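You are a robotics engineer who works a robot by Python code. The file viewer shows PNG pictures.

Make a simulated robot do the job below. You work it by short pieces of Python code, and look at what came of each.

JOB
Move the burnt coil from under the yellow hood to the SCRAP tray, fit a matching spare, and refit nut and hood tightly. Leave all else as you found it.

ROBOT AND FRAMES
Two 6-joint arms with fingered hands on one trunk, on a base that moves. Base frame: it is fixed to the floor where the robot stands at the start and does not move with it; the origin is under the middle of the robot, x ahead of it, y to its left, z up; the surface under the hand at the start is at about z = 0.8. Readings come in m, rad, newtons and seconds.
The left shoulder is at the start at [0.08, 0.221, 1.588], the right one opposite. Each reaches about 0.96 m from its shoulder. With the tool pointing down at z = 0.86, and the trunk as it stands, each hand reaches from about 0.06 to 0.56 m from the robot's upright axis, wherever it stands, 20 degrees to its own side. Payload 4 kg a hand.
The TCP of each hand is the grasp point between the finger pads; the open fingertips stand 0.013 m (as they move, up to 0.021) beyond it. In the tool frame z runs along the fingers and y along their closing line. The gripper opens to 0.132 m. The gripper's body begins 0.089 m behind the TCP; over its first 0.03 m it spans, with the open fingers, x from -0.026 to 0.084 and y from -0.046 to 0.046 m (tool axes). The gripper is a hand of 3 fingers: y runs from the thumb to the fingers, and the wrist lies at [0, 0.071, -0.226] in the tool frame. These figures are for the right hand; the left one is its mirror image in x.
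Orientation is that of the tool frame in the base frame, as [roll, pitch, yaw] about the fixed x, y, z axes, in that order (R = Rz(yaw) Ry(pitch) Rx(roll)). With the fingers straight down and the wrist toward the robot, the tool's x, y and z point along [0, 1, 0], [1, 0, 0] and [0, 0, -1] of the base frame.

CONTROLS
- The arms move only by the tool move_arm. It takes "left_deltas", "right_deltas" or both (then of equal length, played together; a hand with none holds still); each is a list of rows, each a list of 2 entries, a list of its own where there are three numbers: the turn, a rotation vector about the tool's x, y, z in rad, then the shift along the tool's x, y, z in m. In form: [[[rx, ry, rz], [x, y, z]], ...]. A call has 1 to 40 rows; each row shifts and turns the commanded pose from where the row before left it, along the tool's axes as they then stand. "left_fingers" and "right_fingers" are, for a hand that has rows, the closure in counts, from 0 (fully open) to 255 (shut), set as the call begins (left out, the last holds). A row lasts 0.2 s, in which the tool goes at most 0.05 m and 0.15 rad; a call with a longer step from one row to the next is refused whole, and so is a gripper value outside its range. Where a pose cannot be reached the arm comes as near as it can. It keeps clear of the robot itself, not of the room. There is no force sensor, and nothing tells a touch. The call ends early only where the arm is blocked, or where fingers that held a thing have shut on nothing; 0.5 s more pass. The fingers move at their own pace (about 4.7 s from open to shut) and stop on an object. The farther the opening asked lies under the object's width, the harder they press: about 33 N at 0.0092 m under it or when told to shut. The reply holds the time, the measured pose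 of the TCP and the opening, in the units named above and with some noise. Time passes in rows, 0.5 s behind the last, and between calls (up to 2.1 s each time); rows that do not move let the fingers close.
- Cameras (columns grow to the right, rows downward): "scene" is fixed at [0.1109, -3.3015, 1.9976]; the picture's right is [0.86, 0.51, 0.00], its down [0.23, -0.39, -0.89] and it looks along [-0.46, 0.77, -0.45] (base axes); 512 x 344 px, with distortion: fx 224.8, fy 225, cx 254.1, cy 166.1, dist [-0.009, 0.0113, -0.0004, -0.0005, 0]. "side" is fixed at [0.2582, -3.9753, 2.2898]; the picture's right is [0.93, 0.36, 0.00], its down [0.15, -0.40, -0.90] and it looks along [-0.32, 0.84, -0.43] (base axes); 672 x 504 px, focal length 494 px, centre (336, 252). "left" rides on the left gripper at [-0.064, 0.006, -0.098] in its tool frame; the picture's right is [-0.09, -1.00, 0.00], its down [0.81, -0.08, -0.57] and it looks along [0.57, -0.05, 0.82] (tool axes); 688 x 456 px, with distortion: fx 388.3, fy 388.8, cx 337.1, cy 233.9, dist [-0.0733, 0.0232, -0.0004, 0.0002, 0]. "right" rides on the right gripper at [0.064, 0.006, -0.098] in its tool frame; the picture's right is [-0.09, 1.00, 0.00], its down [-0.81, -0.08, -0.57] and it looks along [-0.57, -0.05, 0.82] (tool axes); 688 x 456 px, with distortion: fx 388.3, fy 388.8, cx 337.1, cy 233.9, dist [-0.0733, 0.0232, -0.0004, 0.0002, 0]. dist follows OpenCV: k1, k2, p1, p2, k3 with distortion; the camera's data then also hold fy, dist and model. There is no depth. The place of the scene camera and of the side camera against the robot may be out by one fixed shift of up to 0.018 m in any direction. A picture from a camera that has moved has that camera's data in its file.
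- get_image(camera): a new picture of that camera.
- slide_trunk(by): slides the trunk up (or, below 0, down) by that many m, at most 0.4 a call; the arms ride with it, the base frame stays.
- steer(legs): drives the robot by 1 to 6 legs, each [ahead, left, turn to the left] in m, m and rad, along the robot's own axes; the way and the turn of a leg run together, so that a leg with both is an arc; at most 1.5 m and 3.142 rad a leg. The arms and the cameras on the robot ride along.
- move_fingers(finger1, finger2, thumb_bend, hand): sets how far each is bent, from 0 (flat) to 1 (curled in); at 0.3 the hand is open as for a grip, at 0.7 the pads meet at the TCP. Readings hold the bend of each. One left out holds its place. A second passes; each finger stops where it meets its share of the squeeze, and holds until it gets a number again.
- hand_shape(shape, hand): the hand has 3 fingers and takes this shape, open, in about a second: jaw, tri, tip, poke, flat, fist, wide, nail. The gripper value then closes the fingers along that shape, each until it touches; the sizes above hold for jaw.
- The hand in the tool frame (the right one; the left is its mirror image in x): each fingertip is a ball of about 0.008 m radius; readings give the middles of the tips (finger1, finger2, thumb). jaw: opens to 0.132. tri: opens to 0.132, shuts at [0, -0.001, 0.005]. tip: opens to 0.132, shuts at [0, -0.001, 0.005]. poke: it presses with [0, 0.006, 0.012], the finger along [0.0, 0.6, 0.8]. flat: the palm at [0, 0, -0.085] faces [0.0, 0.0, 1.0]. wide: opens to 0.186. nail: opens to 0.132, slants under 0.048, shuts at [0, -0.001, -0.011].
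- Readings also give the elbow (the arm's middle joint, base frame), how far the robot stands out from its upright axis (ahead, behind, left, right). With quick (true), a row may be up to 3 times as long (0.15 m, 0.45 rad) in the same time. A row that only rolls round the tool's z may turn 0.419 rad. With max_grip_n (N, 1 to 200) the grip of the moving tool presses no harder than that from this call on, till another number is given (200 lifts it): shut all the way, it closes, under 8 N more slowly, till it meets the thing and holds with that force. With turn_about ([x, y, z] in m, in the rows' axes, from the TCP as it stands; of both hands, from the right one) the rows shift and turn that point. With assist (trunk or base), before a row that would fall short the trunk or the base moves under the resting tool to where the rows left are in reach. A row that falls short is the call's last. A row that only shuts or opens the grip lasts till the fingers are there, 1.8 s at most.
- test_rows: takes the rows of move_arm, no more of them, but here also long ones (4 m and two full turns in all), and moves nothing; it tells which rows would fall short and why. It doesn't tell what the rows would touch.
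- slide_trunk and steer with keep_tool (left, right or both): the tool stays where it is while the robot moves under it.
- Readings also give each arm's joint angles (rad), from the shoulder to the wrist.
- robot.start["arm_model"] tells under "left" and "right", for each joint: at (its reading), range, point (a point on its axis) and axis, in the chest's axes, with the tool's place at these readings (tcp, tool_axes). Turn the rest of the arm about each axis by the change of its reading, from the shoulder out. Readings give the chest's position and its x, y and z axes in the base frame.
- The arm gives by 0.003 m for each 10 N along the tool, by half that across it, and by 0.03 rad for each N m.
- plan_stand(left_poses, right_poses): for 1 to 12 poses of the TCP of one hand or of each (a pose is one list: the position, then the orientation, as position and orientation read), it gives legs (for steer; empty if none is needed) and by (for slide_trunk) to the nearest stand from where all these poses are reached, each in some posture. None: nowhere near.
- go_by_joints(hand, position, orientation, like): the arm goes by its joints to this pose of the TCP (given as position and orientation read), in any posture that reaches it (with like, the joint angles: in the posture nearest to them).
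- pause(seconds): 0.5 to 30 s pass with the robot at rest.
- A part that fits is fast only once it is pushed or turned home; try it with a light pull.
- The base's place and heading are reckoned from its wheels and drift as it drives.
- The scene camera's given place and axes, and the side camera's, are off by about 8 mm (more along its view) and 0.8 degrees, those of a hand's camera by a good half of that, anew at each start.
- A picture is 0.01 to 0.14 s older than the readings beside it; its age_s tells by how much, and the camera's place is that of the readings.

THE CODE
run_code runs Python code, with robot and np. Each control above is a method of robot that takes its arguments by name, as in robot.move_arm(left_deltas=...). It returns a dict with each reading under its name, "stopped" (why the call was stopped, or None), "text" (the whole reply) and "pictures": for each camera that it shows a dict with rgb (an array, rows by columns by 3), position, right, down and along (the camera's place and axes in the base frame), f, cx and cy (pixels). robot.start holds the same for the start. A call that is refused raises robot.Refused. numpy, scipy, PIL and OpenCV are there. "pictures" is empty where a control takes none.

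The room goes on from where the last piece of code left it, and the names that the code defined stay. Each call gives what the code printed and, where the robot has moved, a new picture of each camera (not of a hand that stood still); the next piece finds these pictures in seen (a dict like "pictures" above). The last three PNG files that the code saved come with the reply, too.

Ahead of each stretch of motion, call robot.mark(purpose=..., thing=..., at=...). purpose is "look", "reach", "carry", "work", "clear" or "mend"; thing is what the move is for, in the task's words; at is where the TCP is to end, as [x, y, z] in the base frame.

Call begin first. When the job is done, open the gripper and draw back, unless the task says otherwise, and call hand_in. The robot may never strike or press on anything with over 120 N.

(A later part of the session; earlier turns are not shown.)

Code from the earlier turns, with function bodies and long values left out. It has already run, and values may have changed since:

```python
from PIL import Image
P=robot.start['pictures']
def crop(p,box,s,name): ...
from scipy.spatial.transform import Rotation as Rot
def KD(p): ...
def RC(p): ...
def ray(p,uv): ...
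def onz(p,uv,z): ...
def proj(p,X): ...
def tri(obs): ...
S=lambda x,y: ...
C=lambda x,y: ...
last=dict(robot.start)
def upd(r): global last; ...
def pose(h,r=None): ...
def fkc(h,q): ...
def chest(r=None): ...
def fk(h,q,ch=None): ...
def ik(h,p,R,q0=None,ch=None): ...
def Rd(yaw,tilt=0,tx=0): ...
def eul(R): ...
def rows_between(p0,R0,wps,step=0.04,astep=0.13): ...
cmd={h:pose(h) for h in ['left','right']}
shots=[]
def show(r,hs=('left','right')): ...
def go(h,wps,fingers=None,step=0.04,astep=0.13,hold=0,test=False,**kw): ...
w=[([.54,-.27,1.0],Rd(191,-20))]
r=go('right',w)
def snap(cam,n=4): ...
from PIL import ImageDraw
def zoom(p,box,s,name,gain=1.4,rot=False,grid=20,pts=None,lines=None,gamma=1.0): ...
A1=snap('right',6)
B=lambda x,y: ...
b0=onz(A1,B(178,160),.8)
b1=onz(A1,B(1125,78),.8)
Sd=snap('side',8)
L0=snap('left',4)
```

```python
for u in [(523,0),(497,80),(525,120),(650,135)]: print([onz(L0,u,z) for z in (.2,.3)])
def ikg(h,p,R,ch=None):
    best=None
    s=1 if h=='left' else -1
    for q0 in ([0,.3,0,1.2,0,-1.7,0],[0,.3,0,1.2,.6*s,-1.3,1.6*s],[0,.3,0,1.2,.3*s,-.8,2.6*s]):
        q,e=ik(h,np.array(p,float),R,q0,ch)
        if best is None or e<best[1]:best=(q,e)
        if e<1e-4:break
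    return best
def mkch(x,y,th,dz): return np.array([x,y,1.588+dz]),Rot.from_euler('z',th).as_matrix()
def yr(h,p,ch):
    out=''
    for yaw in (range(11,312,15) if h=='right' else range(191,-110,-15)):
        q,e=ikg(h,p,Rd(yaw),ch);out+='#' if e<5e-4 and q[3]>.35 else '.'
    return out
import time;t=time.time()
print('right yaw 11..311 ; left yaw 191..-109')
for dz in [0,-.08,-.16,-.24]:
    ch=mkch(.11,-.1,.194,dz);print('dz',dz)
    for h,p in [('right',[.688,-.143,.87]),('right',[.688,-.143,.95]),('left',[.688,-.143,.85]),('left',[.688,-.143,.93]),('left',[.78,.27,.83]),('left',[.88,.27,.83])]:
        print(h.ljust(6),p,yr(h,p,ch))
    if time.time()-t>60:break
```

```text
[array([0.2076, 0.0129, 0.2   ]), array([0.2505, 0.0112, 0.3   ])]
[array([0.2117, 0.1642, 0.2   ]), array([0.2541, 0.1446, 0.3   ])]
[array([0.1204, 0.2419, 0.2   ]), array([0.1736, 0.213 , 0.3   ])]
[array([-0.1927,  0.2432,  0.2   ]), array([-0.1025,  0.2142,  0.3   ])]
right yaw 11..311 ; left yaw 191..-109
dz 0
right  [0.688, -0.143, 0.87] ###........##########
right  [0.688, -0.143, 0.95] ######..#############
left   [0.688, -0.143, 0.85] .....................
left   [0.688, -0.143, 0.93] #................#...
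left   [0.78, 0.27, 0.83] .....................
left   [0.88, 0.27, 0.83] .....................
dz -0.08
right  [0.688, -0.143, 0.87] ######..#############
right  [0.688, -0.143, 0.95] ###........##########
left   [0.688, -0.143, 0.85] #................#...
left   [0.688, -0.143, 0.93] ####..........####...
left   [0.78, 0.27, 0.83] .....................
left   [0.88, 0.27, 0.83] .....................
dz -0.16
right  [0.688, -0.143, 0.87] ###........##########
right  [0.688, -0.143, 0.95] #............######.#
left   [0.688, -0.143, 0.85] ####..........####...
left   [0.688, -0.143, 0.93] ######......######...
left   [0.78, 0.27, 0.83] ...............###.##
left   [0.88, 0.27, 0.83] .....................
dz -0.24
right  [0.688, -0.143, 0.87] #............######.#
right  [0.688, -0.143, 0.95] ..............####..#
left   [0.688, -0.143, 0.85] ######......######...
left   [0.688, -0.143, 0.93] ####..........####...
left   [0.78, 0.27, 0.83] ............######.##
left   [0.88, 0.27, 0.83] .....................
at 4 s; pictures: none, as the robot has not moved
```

```python
def ikg(h,p,R,ch=None):
    best=None
    for q0 in ([0,.3,0,1.2,-.6,-1.3,-1.6],[0,.3,0,1.2,-.3,-.8,-2.6],[0,.3,0,1.2,0,-1.7,0]):
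        q,e=ik(h,np.array(p,float),R,q0,ch)
        if q[5]>0 or q[6]>0.5: e+=1
        if best is None or e<best[1]:best=(q,e)
        if e<1e-4:break
    return best
def yr(h,p,ch):
    ok=[]
    for yaw in (range(91,312,10) if h=='right' else range(91,-130,-10)):
        q,e=ikg(h,p,Rd(yaw),ch)
        if e<5e-4 and q[3]>.35: ok.append(yaw)
    return (ok[0],ok[-1],len(ok)) if ok else None
for dz in [-.05,-.10,-.15,-.22]:
    ch=mkch(.115,-.03,0,dz);print('dz',dz)
    for h,p in [('right',[.688,-.143,.88]),('right',[.688,-.143,.92]),('left',[.688,-.143,.85]),('left',[.688,-.143,.95]),('left',[.56,.08,.835]),('left',[.76,.26,.83]),('left',[.86,.27,.83])]:
        print(h.ljust(6),p,yr(h,p,ch))
```

```text
dz -0.05
right  [0.688, -0.143, 0.88] (131, 271, 15)
right  [0.688, -0.143, 0.92] (131, 271, 15)
left   [0.688, -0.143, 0.85] (-89, -119, 4)
left   [0.688, -0.143, 0.95] (-29, -109, 9)
left   [0.56, 0.08, 0.835] (91, -99, 20)
left   [0.76, 0.26, 0.83] (-39, -79, 5)
left   [0.86, 0.27, 0.83] None
dz -0.1
right  [0.688, -0.143, 0.88] (141, 271, 14)
right  [0.688, -0.143, 0.92] (161, 271, 12)
left   [0.688, -0.143, 0.85] (-49, -119, 8)
left   [0.688, -0.143, 0.95] (1, -109, 12)
left   [0.56, 0.08, 0.835] (21, -99, 13)
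left   [0.76, 0.26, 0.83] (1, -69, 8)
left   [0.86, 0.27, 0.83] None
dz -0.15
right  [0.688, -0.143, 0.88] (171, 271, 11)
right  [0.688, -0.143, 0.92] (181, 271, 10)
left   [0.688, -0.143, 0.85] (-29, -109, 9)
left   [0.688, -0.143, 0.95] (1, -109, 12)
left   [0.56, 0.08, 0.835] (1, -99, 11)
left   [0.76, 0.26, 0.83] (31, -69, 11)
left   [0.86, 0.27, 0.83] (-69, -79, 2)
dz -0.22
right  [0.688, -0.143, 0.88] (181, 271, 10)
right  [0.688, -0.143, 0.92] (191, 271, 9)
left   [0.688, -0.143, 0.85] (11, -109, 13)
left   [0.688, -0.143, 0.95] (-29, -109, 9)
left   [0.56, 0.08, 0.835] (-9, -99, 10)
left   [0.76, 0.26, 0.83] (51, -69, 13)
left   [0.86, 0.27, 0.83] (-19, -69, 6)
at 4 s; pictures: none, as the robot has not moved
```

```python
def rows_n(p0,R0,p1,R1,n):
    rv=Rot.from_matrix(R0.T@R1).as_rotvec();Rk=R0;rows=[]
    for k in range(n):
        rows.append([(rv/n).tolist(),(Rk.T@(np.array(p1)-p0)/n).tolist()]);Rk=Rk@Rot.from_rotvec(rv/n).as_matrix()
    return rows
def go2(L,Rr,step=.04,astep=.13,test=False,**kw):
    rl=rows_between(*cmd['left'],L,step,astep);rr=rows_between(*cmd['right'],Rr,step,astep);n=max(len(rl),len(rr))
    if len(L)==1: rl=rows_n(*cmd['left'],L[0][0],L[0][1],n)
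    if len(Rr)==1: rr=rows_n(*cmd['right'],Rr[0][0],Rr[0][1],n)
    Z=[[[0,0,0],[0,0,0]]];rl=rl+Z*(n-len(rl));rr=rr+Z*(n-len(rr))
    if test: r=robot.test_rows(left_deltas=rl,right_deltas=rr);print(r['text']);return r
    r=upd(robot.move_arm(left_deltas=rl,right_deltas=rr,**kw))
    for h,w in (('left',L),('right',Rr)):
        cmd[h]=pose(h) if r['stopped'] else (np.array(w[-1][0],float),w[-1][1])
    if r['stopped']:print(r['text'])
    show(r);return r
L=[([.50,.16,1.07],Rd(0))];Rr=[([.43,-.36,1.07],Rd(220,-15))]
t=go2(L,Rr,test=True)
if 'every row is in reach' in t['text']:
    robot.mark(purpose='reach',thing='yellow hood',at=[.62,.13,.97])
    r=go2(L,Rr)
    r=upd(robot.steer(legs=[[.12,-.03,0]]));show(r)
    if not r['stopped']:
        r=upd(robot.slide_trunk(by=-.10));print(r['text'])
```

```text
left hand would fall short: row 2, 3, 4, 5, 6, 7, 8, 9, 10, 11, 12, 13 (row 2: joint 5 at its end (1 is at the shoulder); short by 0.014 m and 0.122 rad; another posture of the arm reaches the last pose; with assist the robot looks for a place from which the rows are in reach)
left fingertips at the last pose, as now bent (base frame): [[0.487, 0.087, 1.065], [0.511, 0.087, 1.065], [0.499, 0.236, 1.066]]
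right fingertips at the last pose, as now bent (base frame): [[0.372, -0.31, 1.063], [0.39, -0.295, 1.07], [0.477, -0.417, 1.067]]
at 4 s; pictures: scene, side
```

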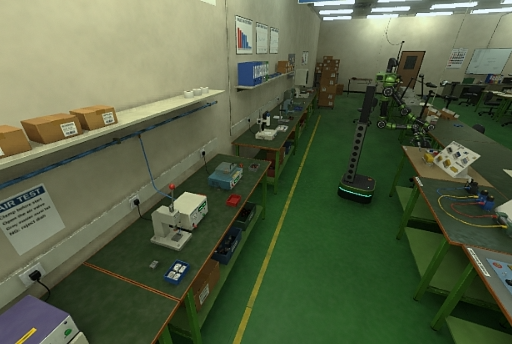

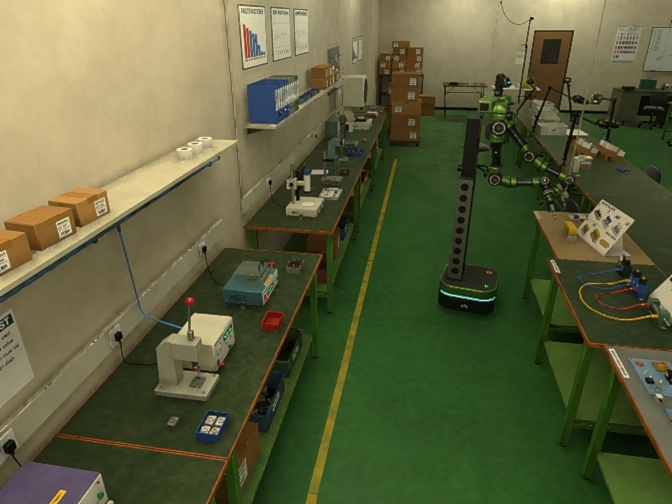

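```python
L=[([.545,.10,.955],Rd(40,8)),([.50,.17,1.06],Rd(0,10))];Rr=[([.43,-.36,1.07],Rd(220,-15))]
t=go2(L,Rr,test=True)
if 'every row is in reach' in t['text']:
    robot.mark(purpose='reach',thing='yellow hood',at=[.62,.14,.96])
    r=go2(L,Rr)
    r=upd(robot.steer(legs=[[.12,-.03,0]]));show(r)
    if not r['stopped']:
        r=upd(robot.slide_trunk(by=-.10));print(r['text'])
```

```text
left hand would fall short: row 4, 8, 9, 10, 11 (row 4: joint 5 at its end (1 is at the shoulder); short by 0.004 m and 0.07 rad; another posture of the arm reaches the last pose; with assist the robot looks for a place from which the rows are in reach)
left fingertips at the last pose, as now bent (base frame): [[0.488, 0.097, 1.053], [0.511, 0.097, 1.058], [0.499, 0.246, 1.056]]
right fingertips at the last pose, as now bent (base frame): [[0.372, -0.31, 1.063], [0.39, -0.295, 1.07], [0.477, -0.417, 1.067]]
at 4 s; pictures: scene, side
```

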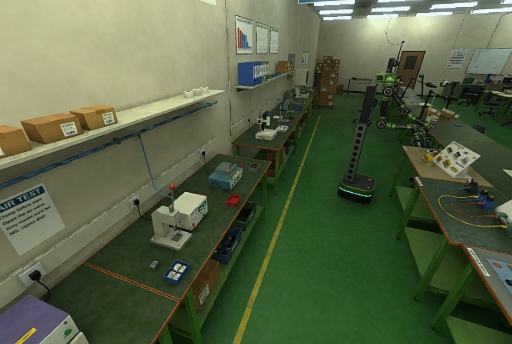

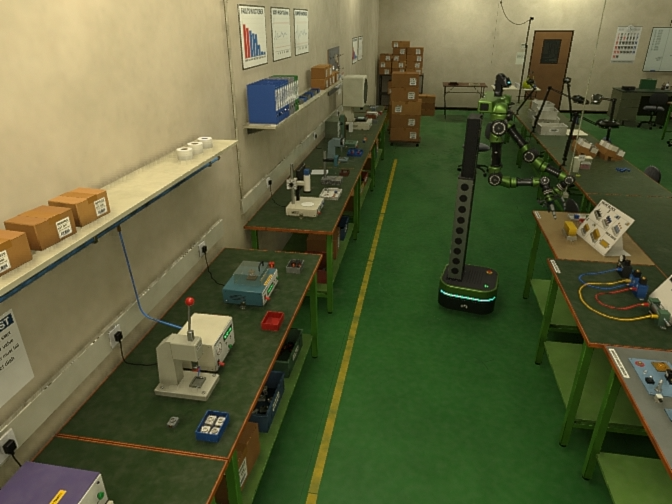

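```python
def sim(h,wps,ch=None,start=None,q0=None,v=False):
    p,R=start or cmd[h];q=np.array(last[h+'_joint angles'] if q0 is None else q0);Q=[];E=[]
    for rv,d in rows_between(p,R,wps):
        p=p+R@np.array(d);R=R@Rot.from_rotvec(rv).as_matrix();q,e=ik(h,p,R,q,ch);Q.append(q);E.append(e)
        if v:print(p,q.round(2),round(e,4))
    Q=np.array(Q);print('n',len(Q),'maxerr',round(max(E),4),'min',Q.min(0).round(2),'max',Q.max(0).round(2));return q
for L in ([([.565,.10,.955],Rd(40,8)),([.52,.17,1.05],Rd(0,18))],[([.565,.10,.955],Rd(35,14)),([.52,.2,1.05],Rd(0,18))],[([.565,.10,.955],Rd(35,14)),([.53,.21,1.05],Rd(-5,15))]):
    sim('left',L)
```

```text
n 13 maxerr 0.0 min [-0.37  0.03  0.    0.56 -0.77 -1.97 -1.3 ] max [-0.29  0.68  0.    1.79  0.1  -1.73  0.18]
n 13 maxerr 0.0 min [-0.41  0.01  0.    0.57 -0.76 -1.97 -1.36] max [-0.24  0.68  0.    1.82  0.1  -1.69  0.19]
n 14 maxerr 0.0 min [-0.41  0.04  0.    0.57 -0.75 -1.97 -1.49] max [-0.2   0.68  0.    1.79  0.1  -1.64  0.19]
at 4 s; pictures: none, as the robot has not moved
```

```python
L=[([.565,.10,.955],Rd(35,14)),([.52,.2,1.05],Rd(0,18))];Rr=[([.43,-.36,1.07],Rd(220,-15))]
t=go2(L,Rr,test=True)
if 'every row is in reach' in t['text']:
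    robot.mark(purpose='reach',thing='yellow hood',at=[.64,.17,.95])
    r=go2(L,Rr)
    r=upd(robot.steer(legs=[[.12,-.03,0]]));show(r)
    if not r['stopped']:
        r=upd(robot.slide_trunk(by=-.10));print(r['text'])
```

```text
every row is in reach
left fingertips at the last pose, as now bent (base frame): [[0.509, 0.127, 1.042], [0.532, 0.127, 1.049], [0.52, 0.276, 1.046]]
right fingertips at the last pose, as now bent (base frame): [[0.372, -0.31, 1.063], [0.39, -0.295, 1.07], [0.477, -0.417, 1.067]]
t 8.2 stopped None
left [0.5183, 0.2006, 1.0526] [179.9 -17.9   0.3] w 0.1316 bend [0.3, 0.3, 0.3] q [-0.243, 0.002, 0.0, 1.841, -0.756, -1.698, -1.365]
right [0.4285, -0.3603, 1.0717] [ 179.7   15.  -140. ] w 0.1317 bend [0.3, 0.3, 0.3] q [0.445, -0.236, 0.0, 2.143, -0.091, -1.178, -2.615]
t 10.4 stopped None
left [0.6357, 0.1711, 1.0536] [179.9 -18.    0.4] w 0.1316 bend [0.3, 0.3, 0.3] q [-0.243, 0.0, 0.0, 1.845, -0.756, -1.698, -1.365]
right [0.5467, -0.3891, 1.0733] [ 179.8   15.1 -139.9] w 0.1317 bend [0.3, 0.3, 0.3] q [0.447, -0.237, 0.0, 2.143, -0.091, -1.176, -2.616]
clock: 12.3
left_position: [0.6369, 0.172, 0.9534]
left_orientation: [3.139, -0.315, 0.007]
left_grip_width: 0.1316
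left_shape: jaw
left_bend: [0.3, 0.3, 0.3]
left_fingertips: [[-0.0125, 0.0738, 0.0051], [0.0124, 0.0738, 0.0055], [0.0003, -0.0753, 0.0039]]
left_joint angles: [-0.243, -0.002, 0.0, 1.845, -0.756, -1.698, -1.365]
left_elbow: [0.2372, 0.1806, 1.1105]
right_position: [0.5475, -0.3893, 0.9726]
right_orientation: [3.137, 0.262, -2.442]
right_grip_width: 0.1317
right_shape: jaw
right_bend: [0.3, 0.3, 0.3]
right_fingertips: [[0.012, 0.0735, 0.0046], [-0.0117, 0.0734, 0.0048], [-0.0002, -0.0747, 0.0038]]
right_joint angles: [0.447, -0.239, 0.0, 2.143, -0.091, -1.175, -2.616]
right_elbow: [0.1533, -0.2279, 1.1138]
trunk travel left (down, up): [-0.74, 0.1]
robot x, y, heading: [0.1208, -0.0317, -0.0]
stands out: [0.54, 0.29, 0.307, 0.438]
chest position: [0.1216, -0.0304, 1.4872]
chest axes: [[1.0, 0.0012, -0.0013], [-0.0012, 1.0, 0.0003], [0.0013, -0.0003, 1.0]]
at 12 s; pictures: scene, right, left, side
```

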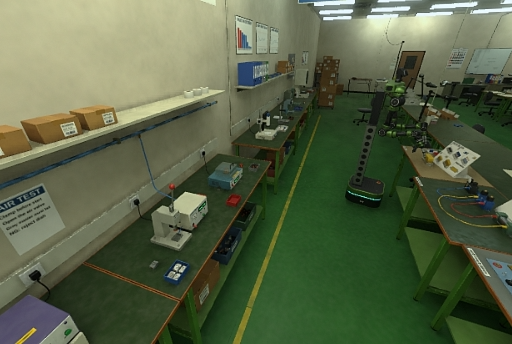

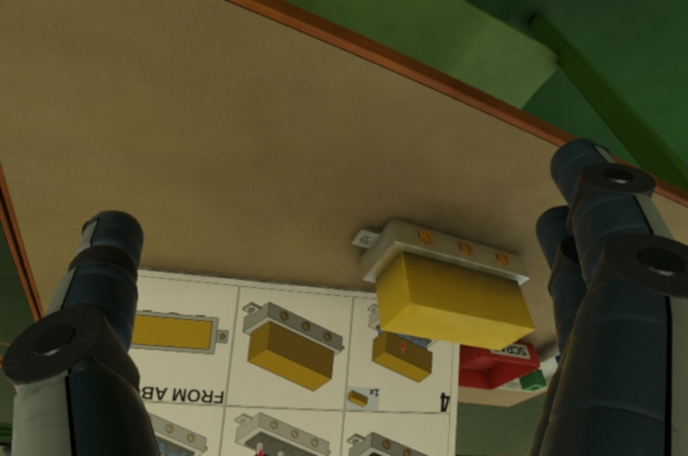

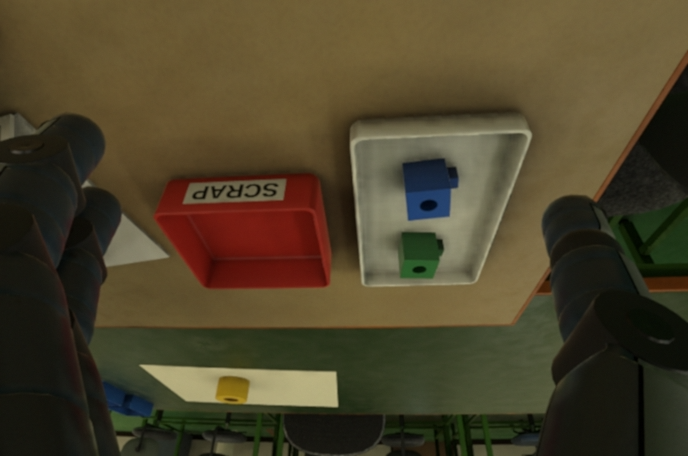

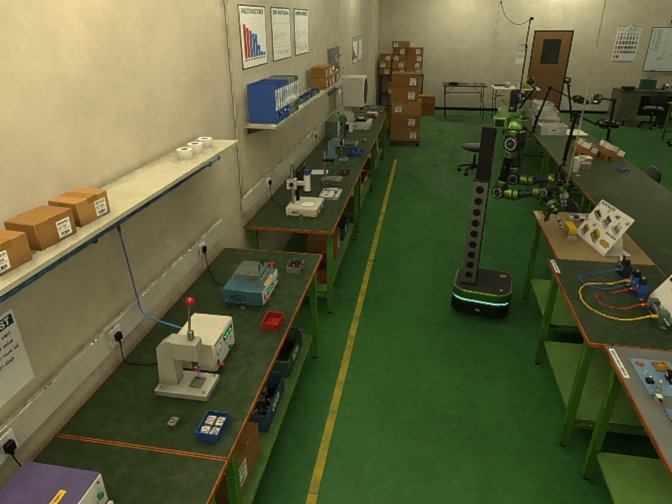

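```python
cmd={h:pose(h) for h in ['left','right']}
L1=snap('left',6);A2=snap('right',6)
zoom(L1,(340,100,540,300),6,'a.png',gain=1.6)
zoom(A2,(340,205,560,400),6,'b.png',gain=1.5)
zoom(L1,(140,160,350,300),6,'c.png',gain=1.6)
```

```text
at 12 s; pictures: a.png, b.png, c.png
```

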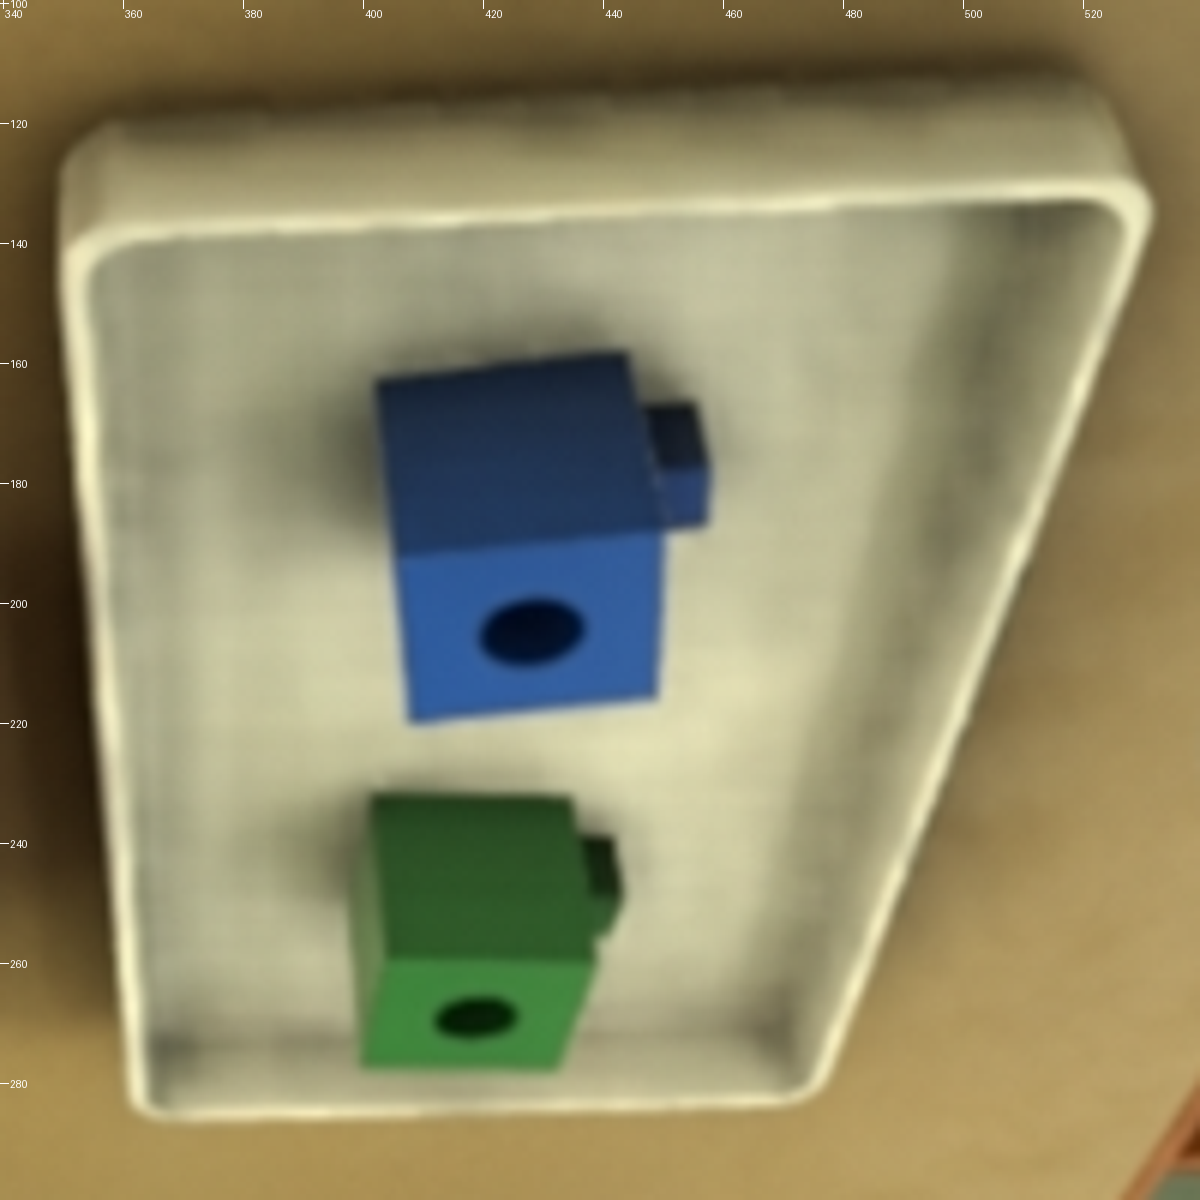

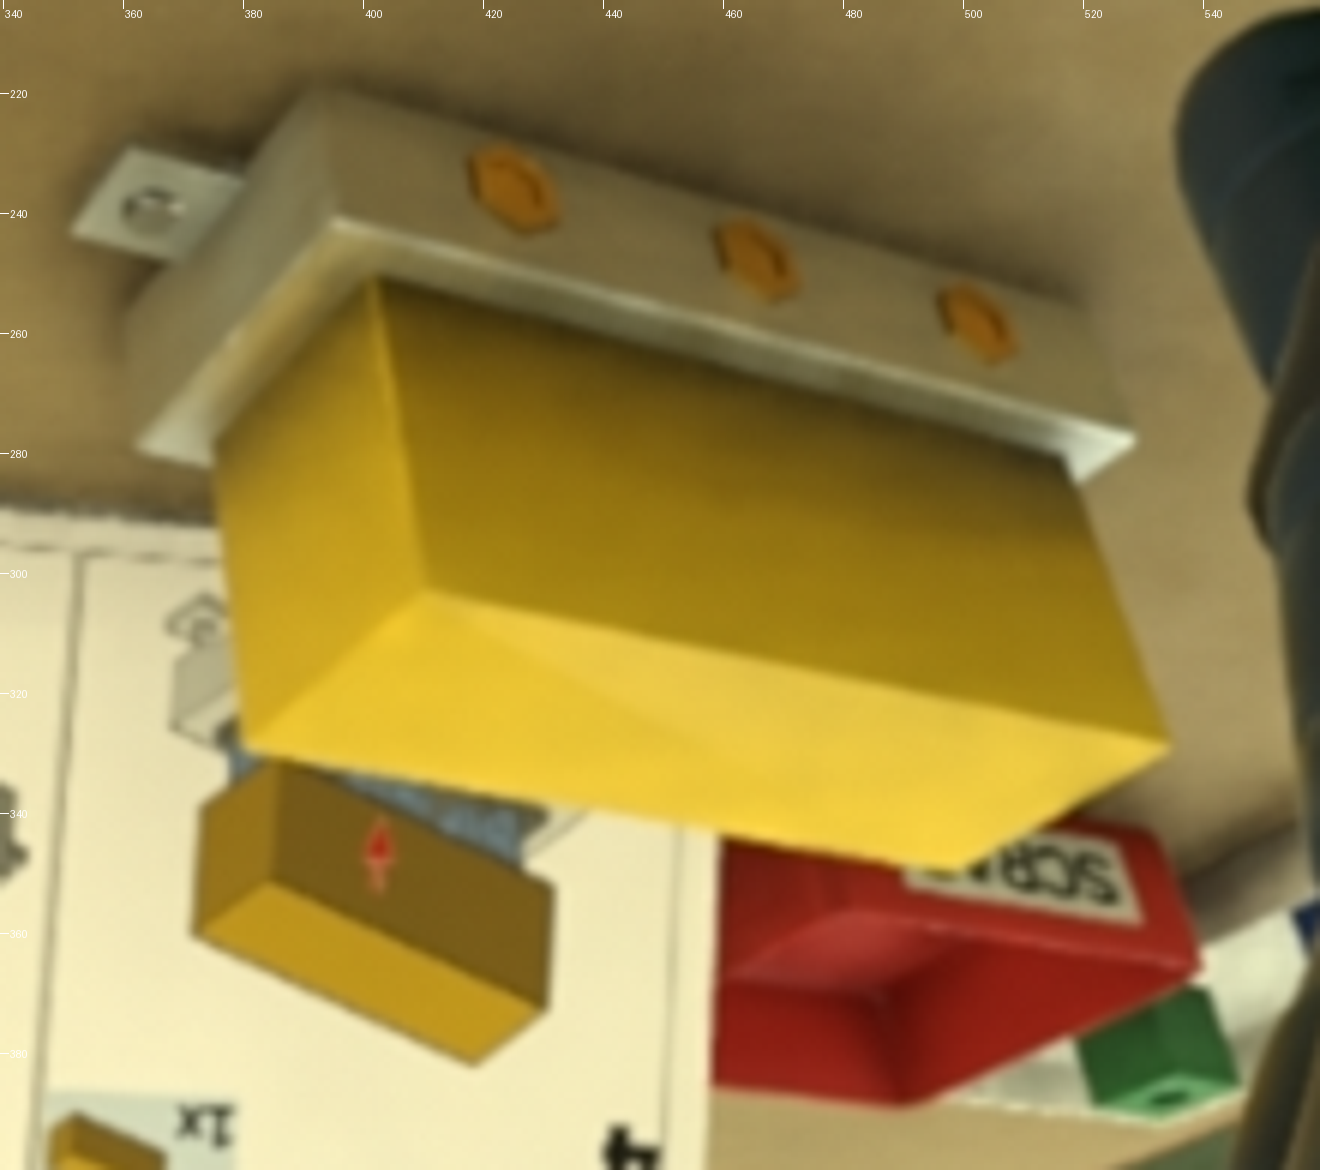

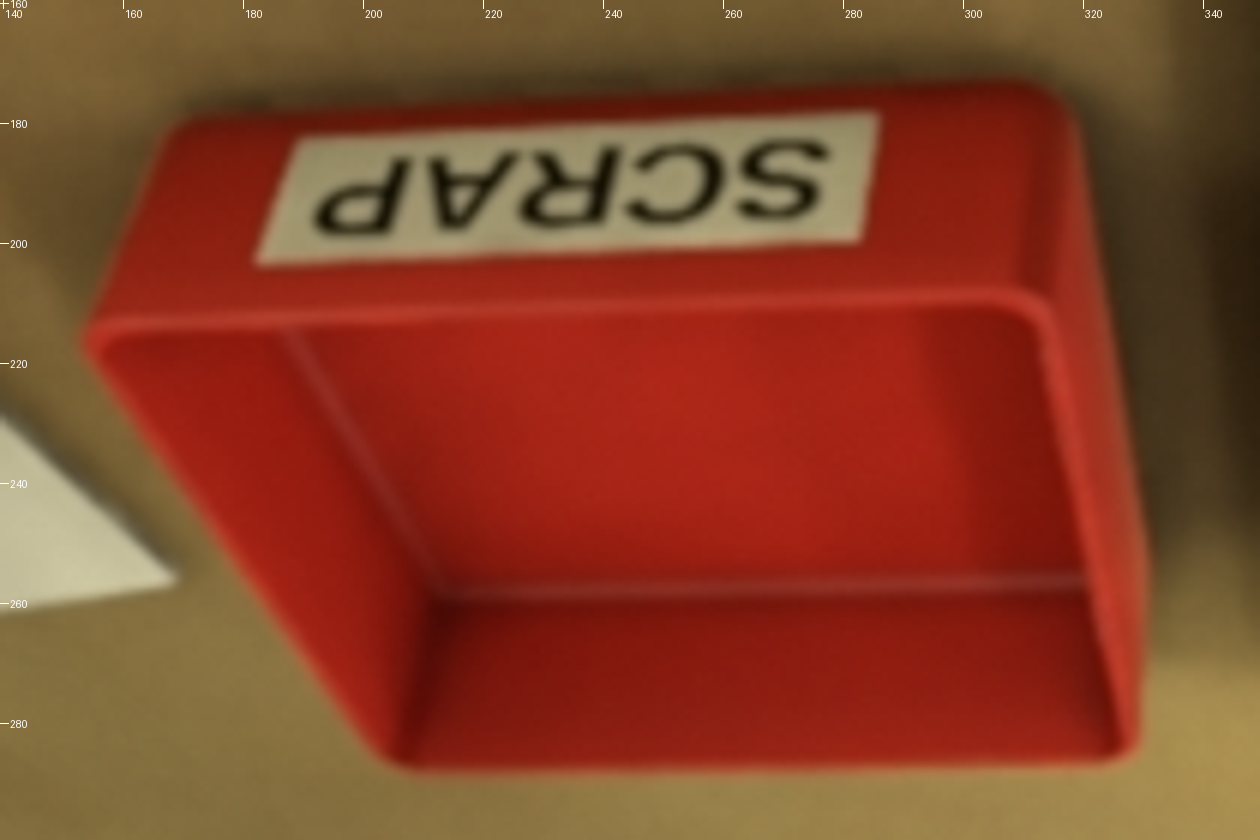

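```python
def Z(box,s): return lambda x,y:(box[0]+x/s-.5,box[1]+y/s-.5)
a1=Z((320,100),5);a2=Z((340,205),6);l1=Z((340,100),6);l1c=Z((140,160),6)
for n,u,v in [('man top FR',(188,268),(338,220)),('man top FL',(1183,185),(1138,437)),('man top BR',(203,520),(135,447)),('hood bot FR',(255,303),(373,277)),('hood bot FL',(1113,237),(1062,455)),('hood top FR',(285,562),(427,590)),('hood top BR',(283,745),(245,748)),('tab F',(66,272),(130,148)),('tab B',(76,362),(72,233))]:
    print(n,tri([(A1,a1(*u)),(A2,a2(*v))]))
for z in (.88,.885,.89):
    X=np.array([onz(A2,a2(*u),z) for u in [(427,590),(245,748),(962,873),(1172,747)]]);print(z,X,X.mean(0))
print('scrap', tri([(L1,l1c(862,241)),(A2,a2(1143,922))]))
print('green', tri([(L1,l1(476,1017)),(A2,a2(1168,1098))]))
for z in(.835,.84):
  print(z,'blue top',np.array([onz(L1,l1(*u),z) for u in [(396,557),(667,530),(657,699),(410,724),(532,632)]]))
print('blue bot',[onz(L1,l1(*u),.803) for u in [(376,380),(627,352)]])
print('scrap rim',np.array([onz(L1,l1c(*u),.84) for u in [(75,325),(1045,290),(1140,762),(390,772)]]))
print('tray rim',np.array([onz(L1,l1(*u),.82) for u in [(65,235),(1160,185),(815,1100),(135,1118)]]))
print('card',[onz(A2,u,.8) for u in [(140,268),(375,292)]],onz(L1,(17,113),.8),onz(L1,(169,256),.8))
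```

```text
man top FR (array([ 0.6706, -0.2321,  0.8286]), [array([-0. ,  0.5]), array([ 0.2, -0.4])])
man top FL (array([ 0.6394, -0.0658,  0.8274]), [array([-0.1,  0.4]), array([ 0.1, -0.3])])
man top BR (array([ 0.7376, -0.2194,  0.828 ]), [array([-0. ,  0.5]), array([ 0.2, -0.4])])
hood bot FR (array([ 0.6765, -0.2197,  0.8303]), [array([-0. ,  0.8]), array([ 0.3, -0.6])])
hood bot FL (array([ 0.6515, -0.0718,  0.827 ]), [array([-0. , -0.1]), array([0. , 0.1])])
hood top FR (array([ 0.6762, -0.22  ,  0.8867]), [array([-0. ,  0.3]), array([ 0.1, -0.3])])
hood top BR (array([ 0.7273, -0.2109,  0.8872]), [array([-0. ,  0.3]), array([ 0.1, -0.3])])
tab F (array([ 0.697 , -0.2497,  0.803 ]), [array([-0. ,  0.7]), array([ 0.2, -0.6])])
tab B (array([ 0.7185, -0.2458,  0.805 ]), [array([-0. ,  0.4]), array([ 0.2, -0.3])])
0.88 [[ 0.6848 -0.2106  0.88  ]
 [ 0.7388 -0.2004  0.88  ]
 [ 0.7097 -0.0479  0.88  ]
 [ 0.6566 -0.0603  0.88  ]] [ 0.6975 -0.1298  0.88  ]
0.885 [[ 0.6788 -0.2174  0.885 ]
 [ 0.7312 -0.2074  0.885 ]
 [ 0.703  -0.0594  0.885 ]
 [ 0.6513 -0.0715  0.885 ]] [ 0.6911 -0.1389  0.885 ]
0.89 [[ 0.6727 -0.2241  0.89  ]
 [ 0.7236 -0.2145  0.89  ]
 [ 0.6962 -0.071   0.89  ]
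 [ 0.6461 -0.0826  0.89  ]] [ 0.6846 -0.148   0.89  ]
scrap (array([0.7728, 0.1389, 0.8289]), [array([-0.2,  1.7]), array([ 0.3, -0.8])])
green (array([0.8483, 0.2651, 0.8333]), [array([-0. ,  0.7]), array([ 0.1, -0.3])])
0.835 blue top [[0.7448 0.2275 0.835 ]
 [0.7361 0.258  0.835 ]
 [0.7664 0.2668 0.835 ]
 [0.7755 0.2367 0.835 ]
 [0.7559 0.2473 0.835 ]]
0.84 blue top [[0.7396 0.2259 0.84  ]
 [0.7312 0.2556 0.84  ]
 [0.7606 0.2642 0.84  ]
 [0.7695 0.2348 0.84  ]
 [0.7504 0.2452 0.84  ]]
blue bot [array([0.7459, 0.2278, 0.803 ]), array([0.7372, 0.2581, 0.803 ])]
scrap rim [[0.7871 0.0378 0.84  ]
 [0.7644 0.1629 0.84  ]
 [0.8802 0.1838 0.84  ]
 [0.9031 0.058  0.84  ]]
tray rim [[0.7137 0.1838 0.82  ]
 [0.6916 0.3013 0.82  ]
 [0.8866 0.338  0.82  ]
 [0.9094 0.2204 0.82  ]]
card [array([ 0.8885, -0.414 ,  0.8   ]), array([ 0.7856, -0.1596,  0.8   ])] [ 0.7319 -0.0596  0.8   ] [0.9114 0.0085 0.8   ]
at 12 s; pictures: none, as the robot has not moved
```

```python
w=[([.689,-.1415,.92],Rd(-79.4))]
sim('left',w)
t=go('left',w,test=True)
if 'every row is in reach' in t['text']:
    robot.mark(purpose='reach',thing='yellow hood',at=[.689,-.1415,.862])
    r=go('left',w,fingers=95)
    L2=snap('left',6);A3=snap('right',4)
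    zoom(L2,(0,0,688,456),2,'a.png',grid=50);zoom(A3,(340,205,600,456),4,'b.png')
```

```text
n 11 maxerr 0.0 min [-0.69  0.03  0.    1.14 -0.76 -1.66 -2.17] max [-0.3   0.47  0.    1.8  -0.56 -1.18 -1.43]
every row is in reach
left fingertips at the last pose, as now bent (base frame): [[0.614, -0.144, 0.914], [0.619, -0.168, 0.914], [0.763, -0.129, 0.915]]
t 15.4 stopped None
left [0.6892, -0.142, 0.9205] [179.9   0.3 -79.5] w 0.082 bend [0.45, 0.45, 0.45] q [-0.691, 0.456, 0.0, 1.164, -0.562, -1.189, -2.169]
at 15 s; pictures: scene, left, side, a.png, b.png
```

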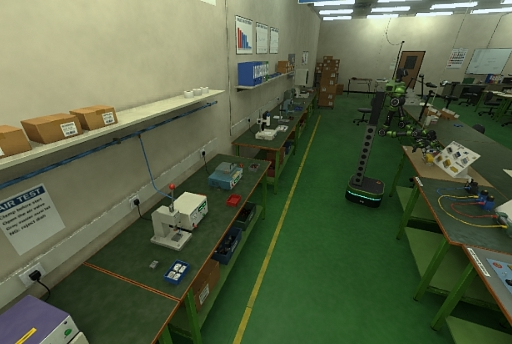

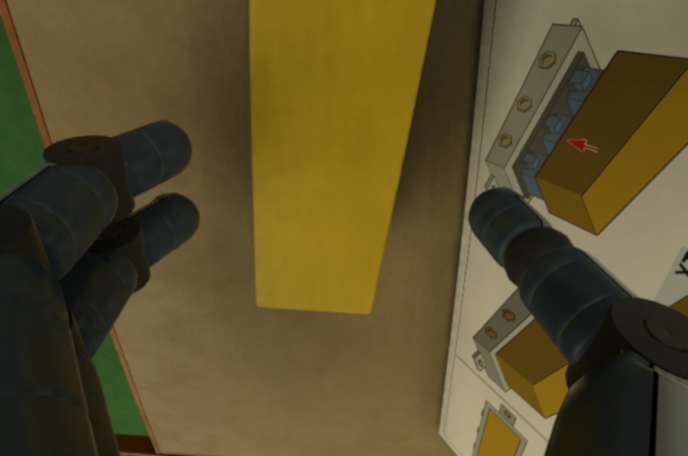

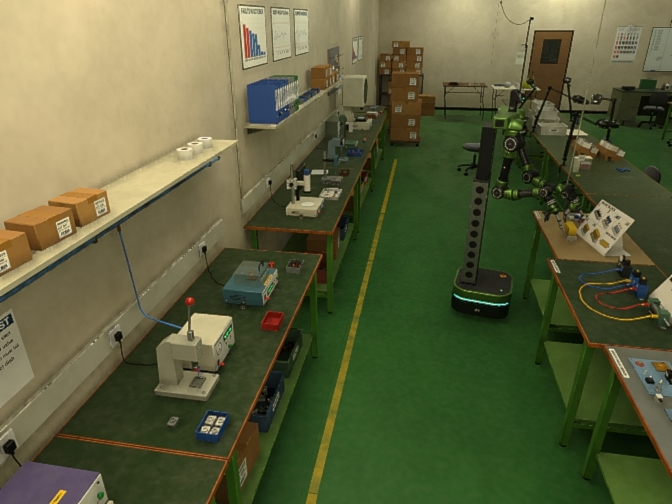

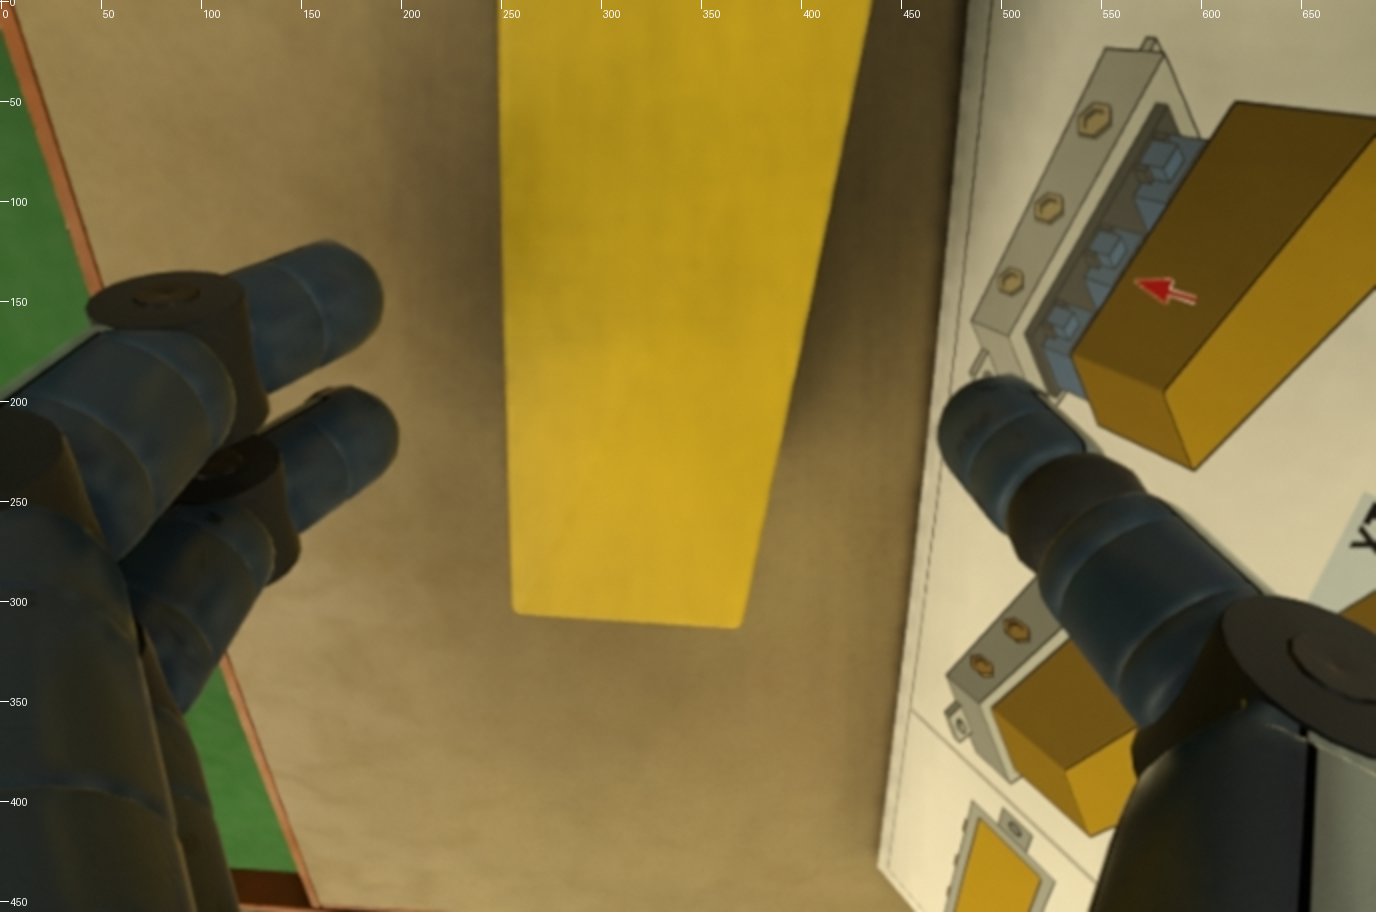

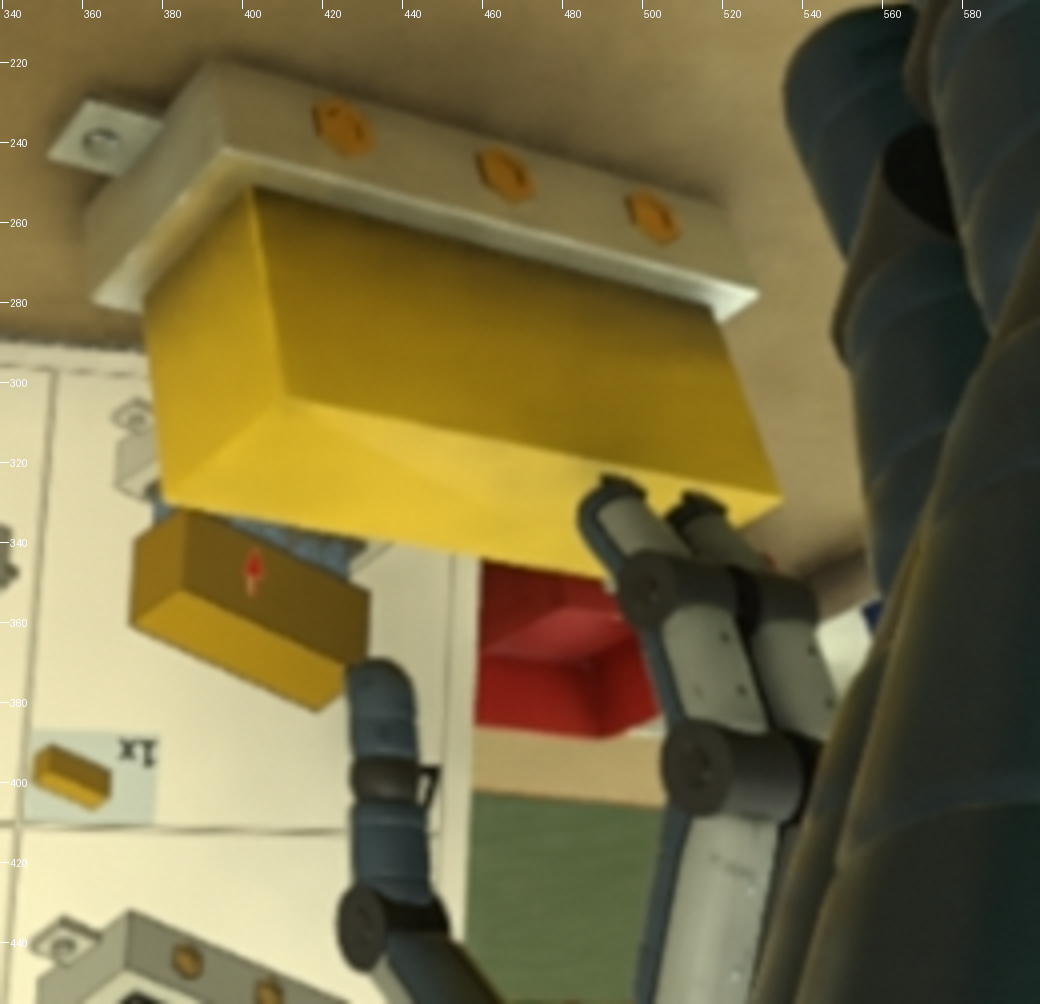

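```python
L2['tips']=np.array(last['left_fingertips']);L1['tips']=np.array(robot.start['left_fingertips']);A1['tips']=A2['tips']=np.array(robot.start['right_fingertips'])
def tipsW(p): t,R=p['tcp'];return t+p['tips']@R.T
def circ(c,r,n,k=40):
    n=np.array(n,float);n/=np.linalg.norm(n);a=np.cross(n,[.3,.5,.1]);a/=np.linalg.norm(a);b=np.cross(n,a);t=np.linspace(0,2*np.pi,k+1)
    return np.array(c)+r*(np.outer(np.cos(t),a)+np.outer(np.sin(t),b))
def balls(p,W,r=.008): return [proj(p,circ(c,r,c-p['position'])) for c in W]
print(L2['tips'])
t,R=L2['tcp']
for u in [(256,305.5),(369.5,314),(248.5,0),(435,0)]:
    X=onz(L2,u,.887);print(X,R.T@(X-t))
zoom(L2,(100,90,580,290),3,'a.png',lines=balls(L2,tipsW(L2)),gain=2)
zoom(A3,(400,290,560,420),7,'b.png',lines=balls(A3,tipsW(L2)))
zoom(A1,(50,110,650,290),2.4,'c.png',lines=balls(A1,tipsW(A1)),gain=2)
```

```text
[[-0.0119  0.0485  0.0051]
 [ 0.0115  0.0495  0.0046]
 [-0.0009 -0.0504  0.0045]]
[ 0.6711 -0.2182  0.887 ] [0.0718 0.0317 0.0332]
[ 0.7249 -0.2087  0.887 ] [ 0.0722 -0.023   0.0331]
[ 0.6484 -0.0935  0.887 ] [-0.055   0.0312  0.0339]
[ 0.7016 -0.0783  0.887 ] [-0.0602 -0.0239  0.0337]
at 15 s; pictures: a.png, b.png, c.png
```

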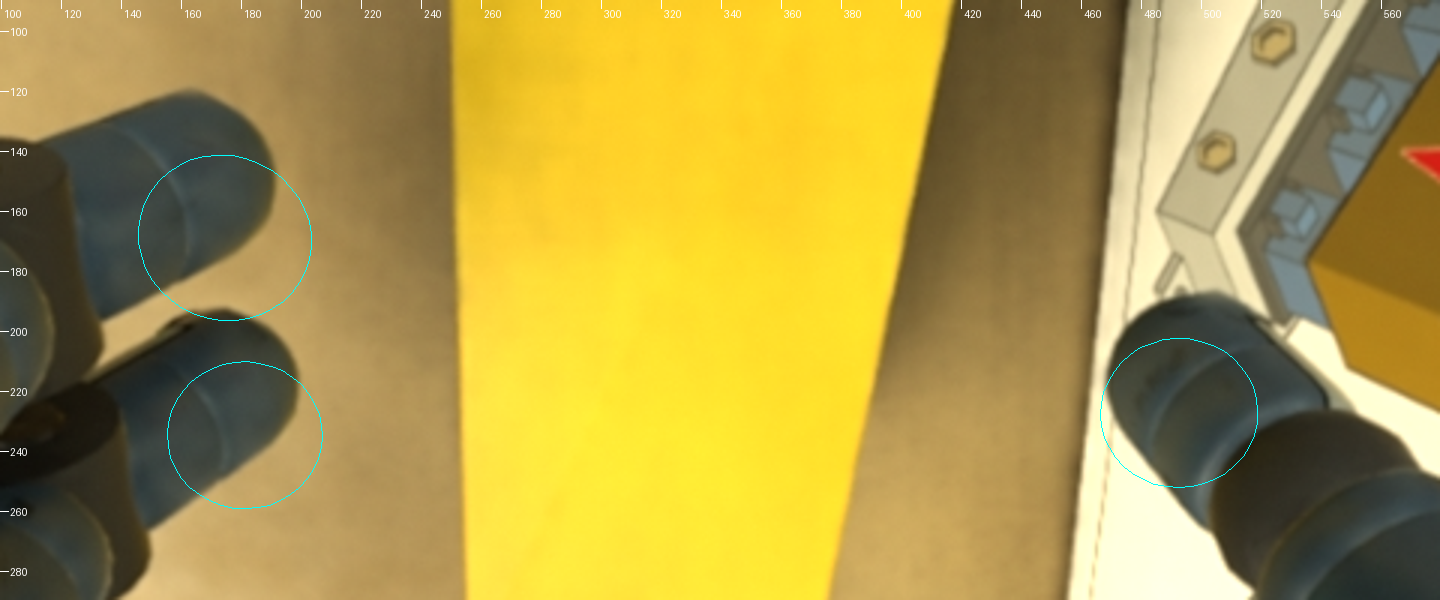

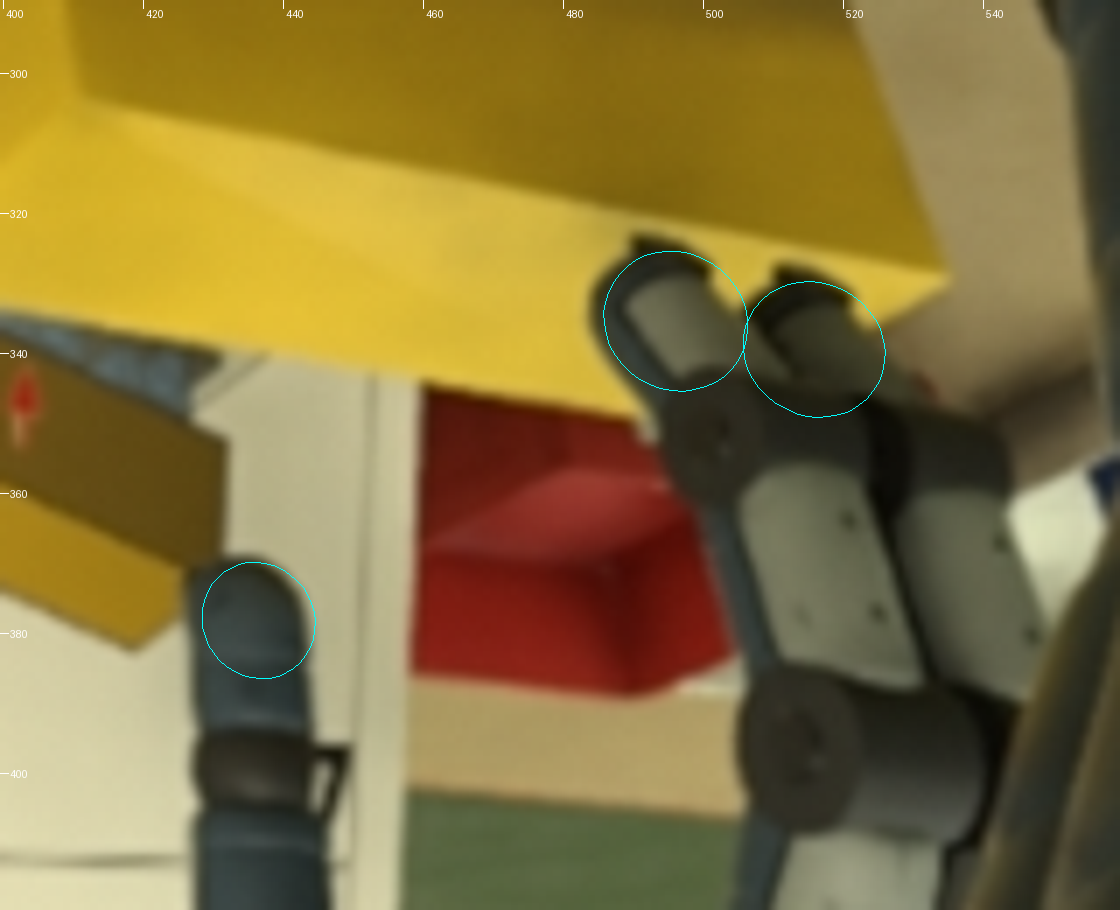

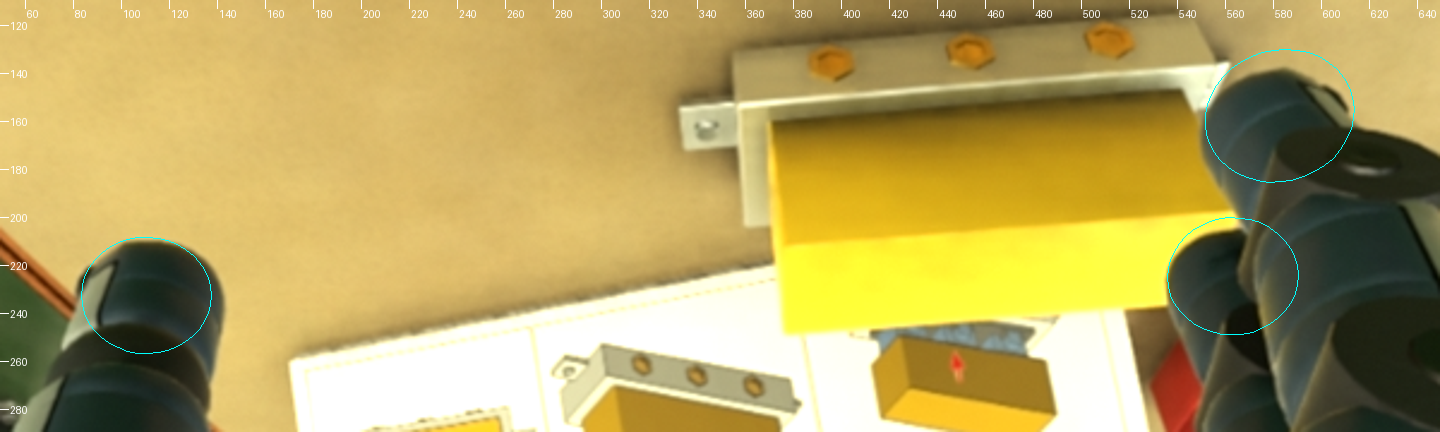

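```python
# nominal mounts in the tool frame
MT={}
for h,ps in (('left',[L0,L1,L2]),('right',[A1,A2,A3])):
    ts=[p['tcp'][1].T@(p['position']-p['tcp'][0]) for p in ps];Rs=Rot.from_matrix([p['tcp'][1].T@RC(p) for p in ps])
    print(h,np.array(ts),Rs.as_rotvec());MT[h]=(np.mean(ts,0),Rs.mean().as_matrix())
    for p in ps:p['h']=h
for i in range(5):
    r=robot.get_image(camera='left');print(r['left_position'],r['left_orientation'],r['pictures']['left']['position'],r['pictures']['left']['along'])
zoom(L0,(0,100,688,456),2,'a.png',gain=2.5,grid=50)
zoom(A1,(0,100,688,456),2,'b.png',gain=2.5,grid=50)
```

```text
left [[-0.0635  0.0054 -0.0978]
 [-0.0637  0.0067 -0.0979]
 [-0.0654  0.0059 -0.0977]] [[-0.4624  0.5099 -1.6068]
 [-0.4609  0.5094 -1.6049]
 [-0.4635  0.5107 -1.6069]]
right [[ 0.0639  0.0062 -0.0989]
 [ 0.0629  0.0058 -0.0976]
 [ 0.0635  0.0058 -0.0983]] [[-0.4618 -0.5067  1.6075]
 [-0.4636 -0.5088  1.6068]
 [-0.4634 -0.5058  1.6068]]
Traceback (most recent call last):
  File "code17", line 9, in <module>
    r=robot.get_image(camera='left');print(r['left_position'],r['left_orientation'],r['pictures']['left']['position'],r['pictures']['left']['along'])
                                           ~^^^^^^^^^^^^^^^^^
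KeyError: 'left_position'
at 15 s; pictures: none, as the robot has not moved
```

```python
for i in range(6):
    r=robot.get_image(camera='left');print(r['pictures']['left']['position'],r['pictures']['left']['along'],r['pictures']['left']['right'])
print(r.keys(),r['text'])
for k,v in seen.items():print(k,v['position'],v['along'])
for h in('left','right'):
    t,R=pose(h,robot.start);p=P[h];print(R.T@(p['position']-t),Rot.from_matrix(R.T@RC(p)).as_rotvec())
print(pose('left')[0],fk('left',last['left_joint angles'])[0],cmd['left'][0])
zoom(L0,(0,100,688,456),2,'a.png',gain=2.5,grid=50)
zoom(A1,(0,100,688,456),2,'b.png',gain=2.5,grid=50)
```

```text
[ 0.6718 -0.0792  1.0185] [ 0.1562 -0.5507 -0.8199] [ 0.9616  0.2746 -0.0013]
[ 0.6718 -0.0792  1.0185] [ 0.1562 -0.5507 -0.8199] [ 0.9616  0.2746 -0.0013]
[ 0.6718 -0.0792  1.0185] [ 0.1562 -0.5507 -0.8199] [ 0.9616  0.2746 -0.0013]
[ 0.6718 -0.0792  1.0185] [ 0.1562 -0.5507 -0.8199] [ 0.9616  0.2746 -0.0013]
[ 0.6718 -0.0792  1.0185] [ 0.1562 -0.5507 -0.8199] [ 0.9616  0.2746 -0.0013]
[ 0.6718 -0.0792  1.0185] [ 0.1562 -0.5507 -0.8199] [ 0.9616  0.2746 -0.0013]
dict_keys(['stopped', 'text', 'taken', 'pictures']) taken
scene [ 0.1109 -3.3015  1.9976] [-0.4554  0.7688 -0.449 ]
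right [ 0.4792 -0.4414  1.0498] [ 0.6163  0.4558 -0.6422]
left [ 0.6718 -0.0792  1.0185] [ 0.1562 -0.5507 -0.8199]
side [ 0.2582 -3.9753  2.2898] [-0.3228  0.8432 -0.4299]
[-0.064   0.0059 -0.0972] [-0.4633  0.5088 -1.6071]
[ 0.0638  0.0057 -0.0984] [-0.4597 -0.5075  1.6033]
[ 0.6892 -0.142   0.9205] [ 0.6868 -0.1408  0.9219] [ 0.689  -0.1415  0.92  ]
at 15 s; pictures: a.png, b.png
```

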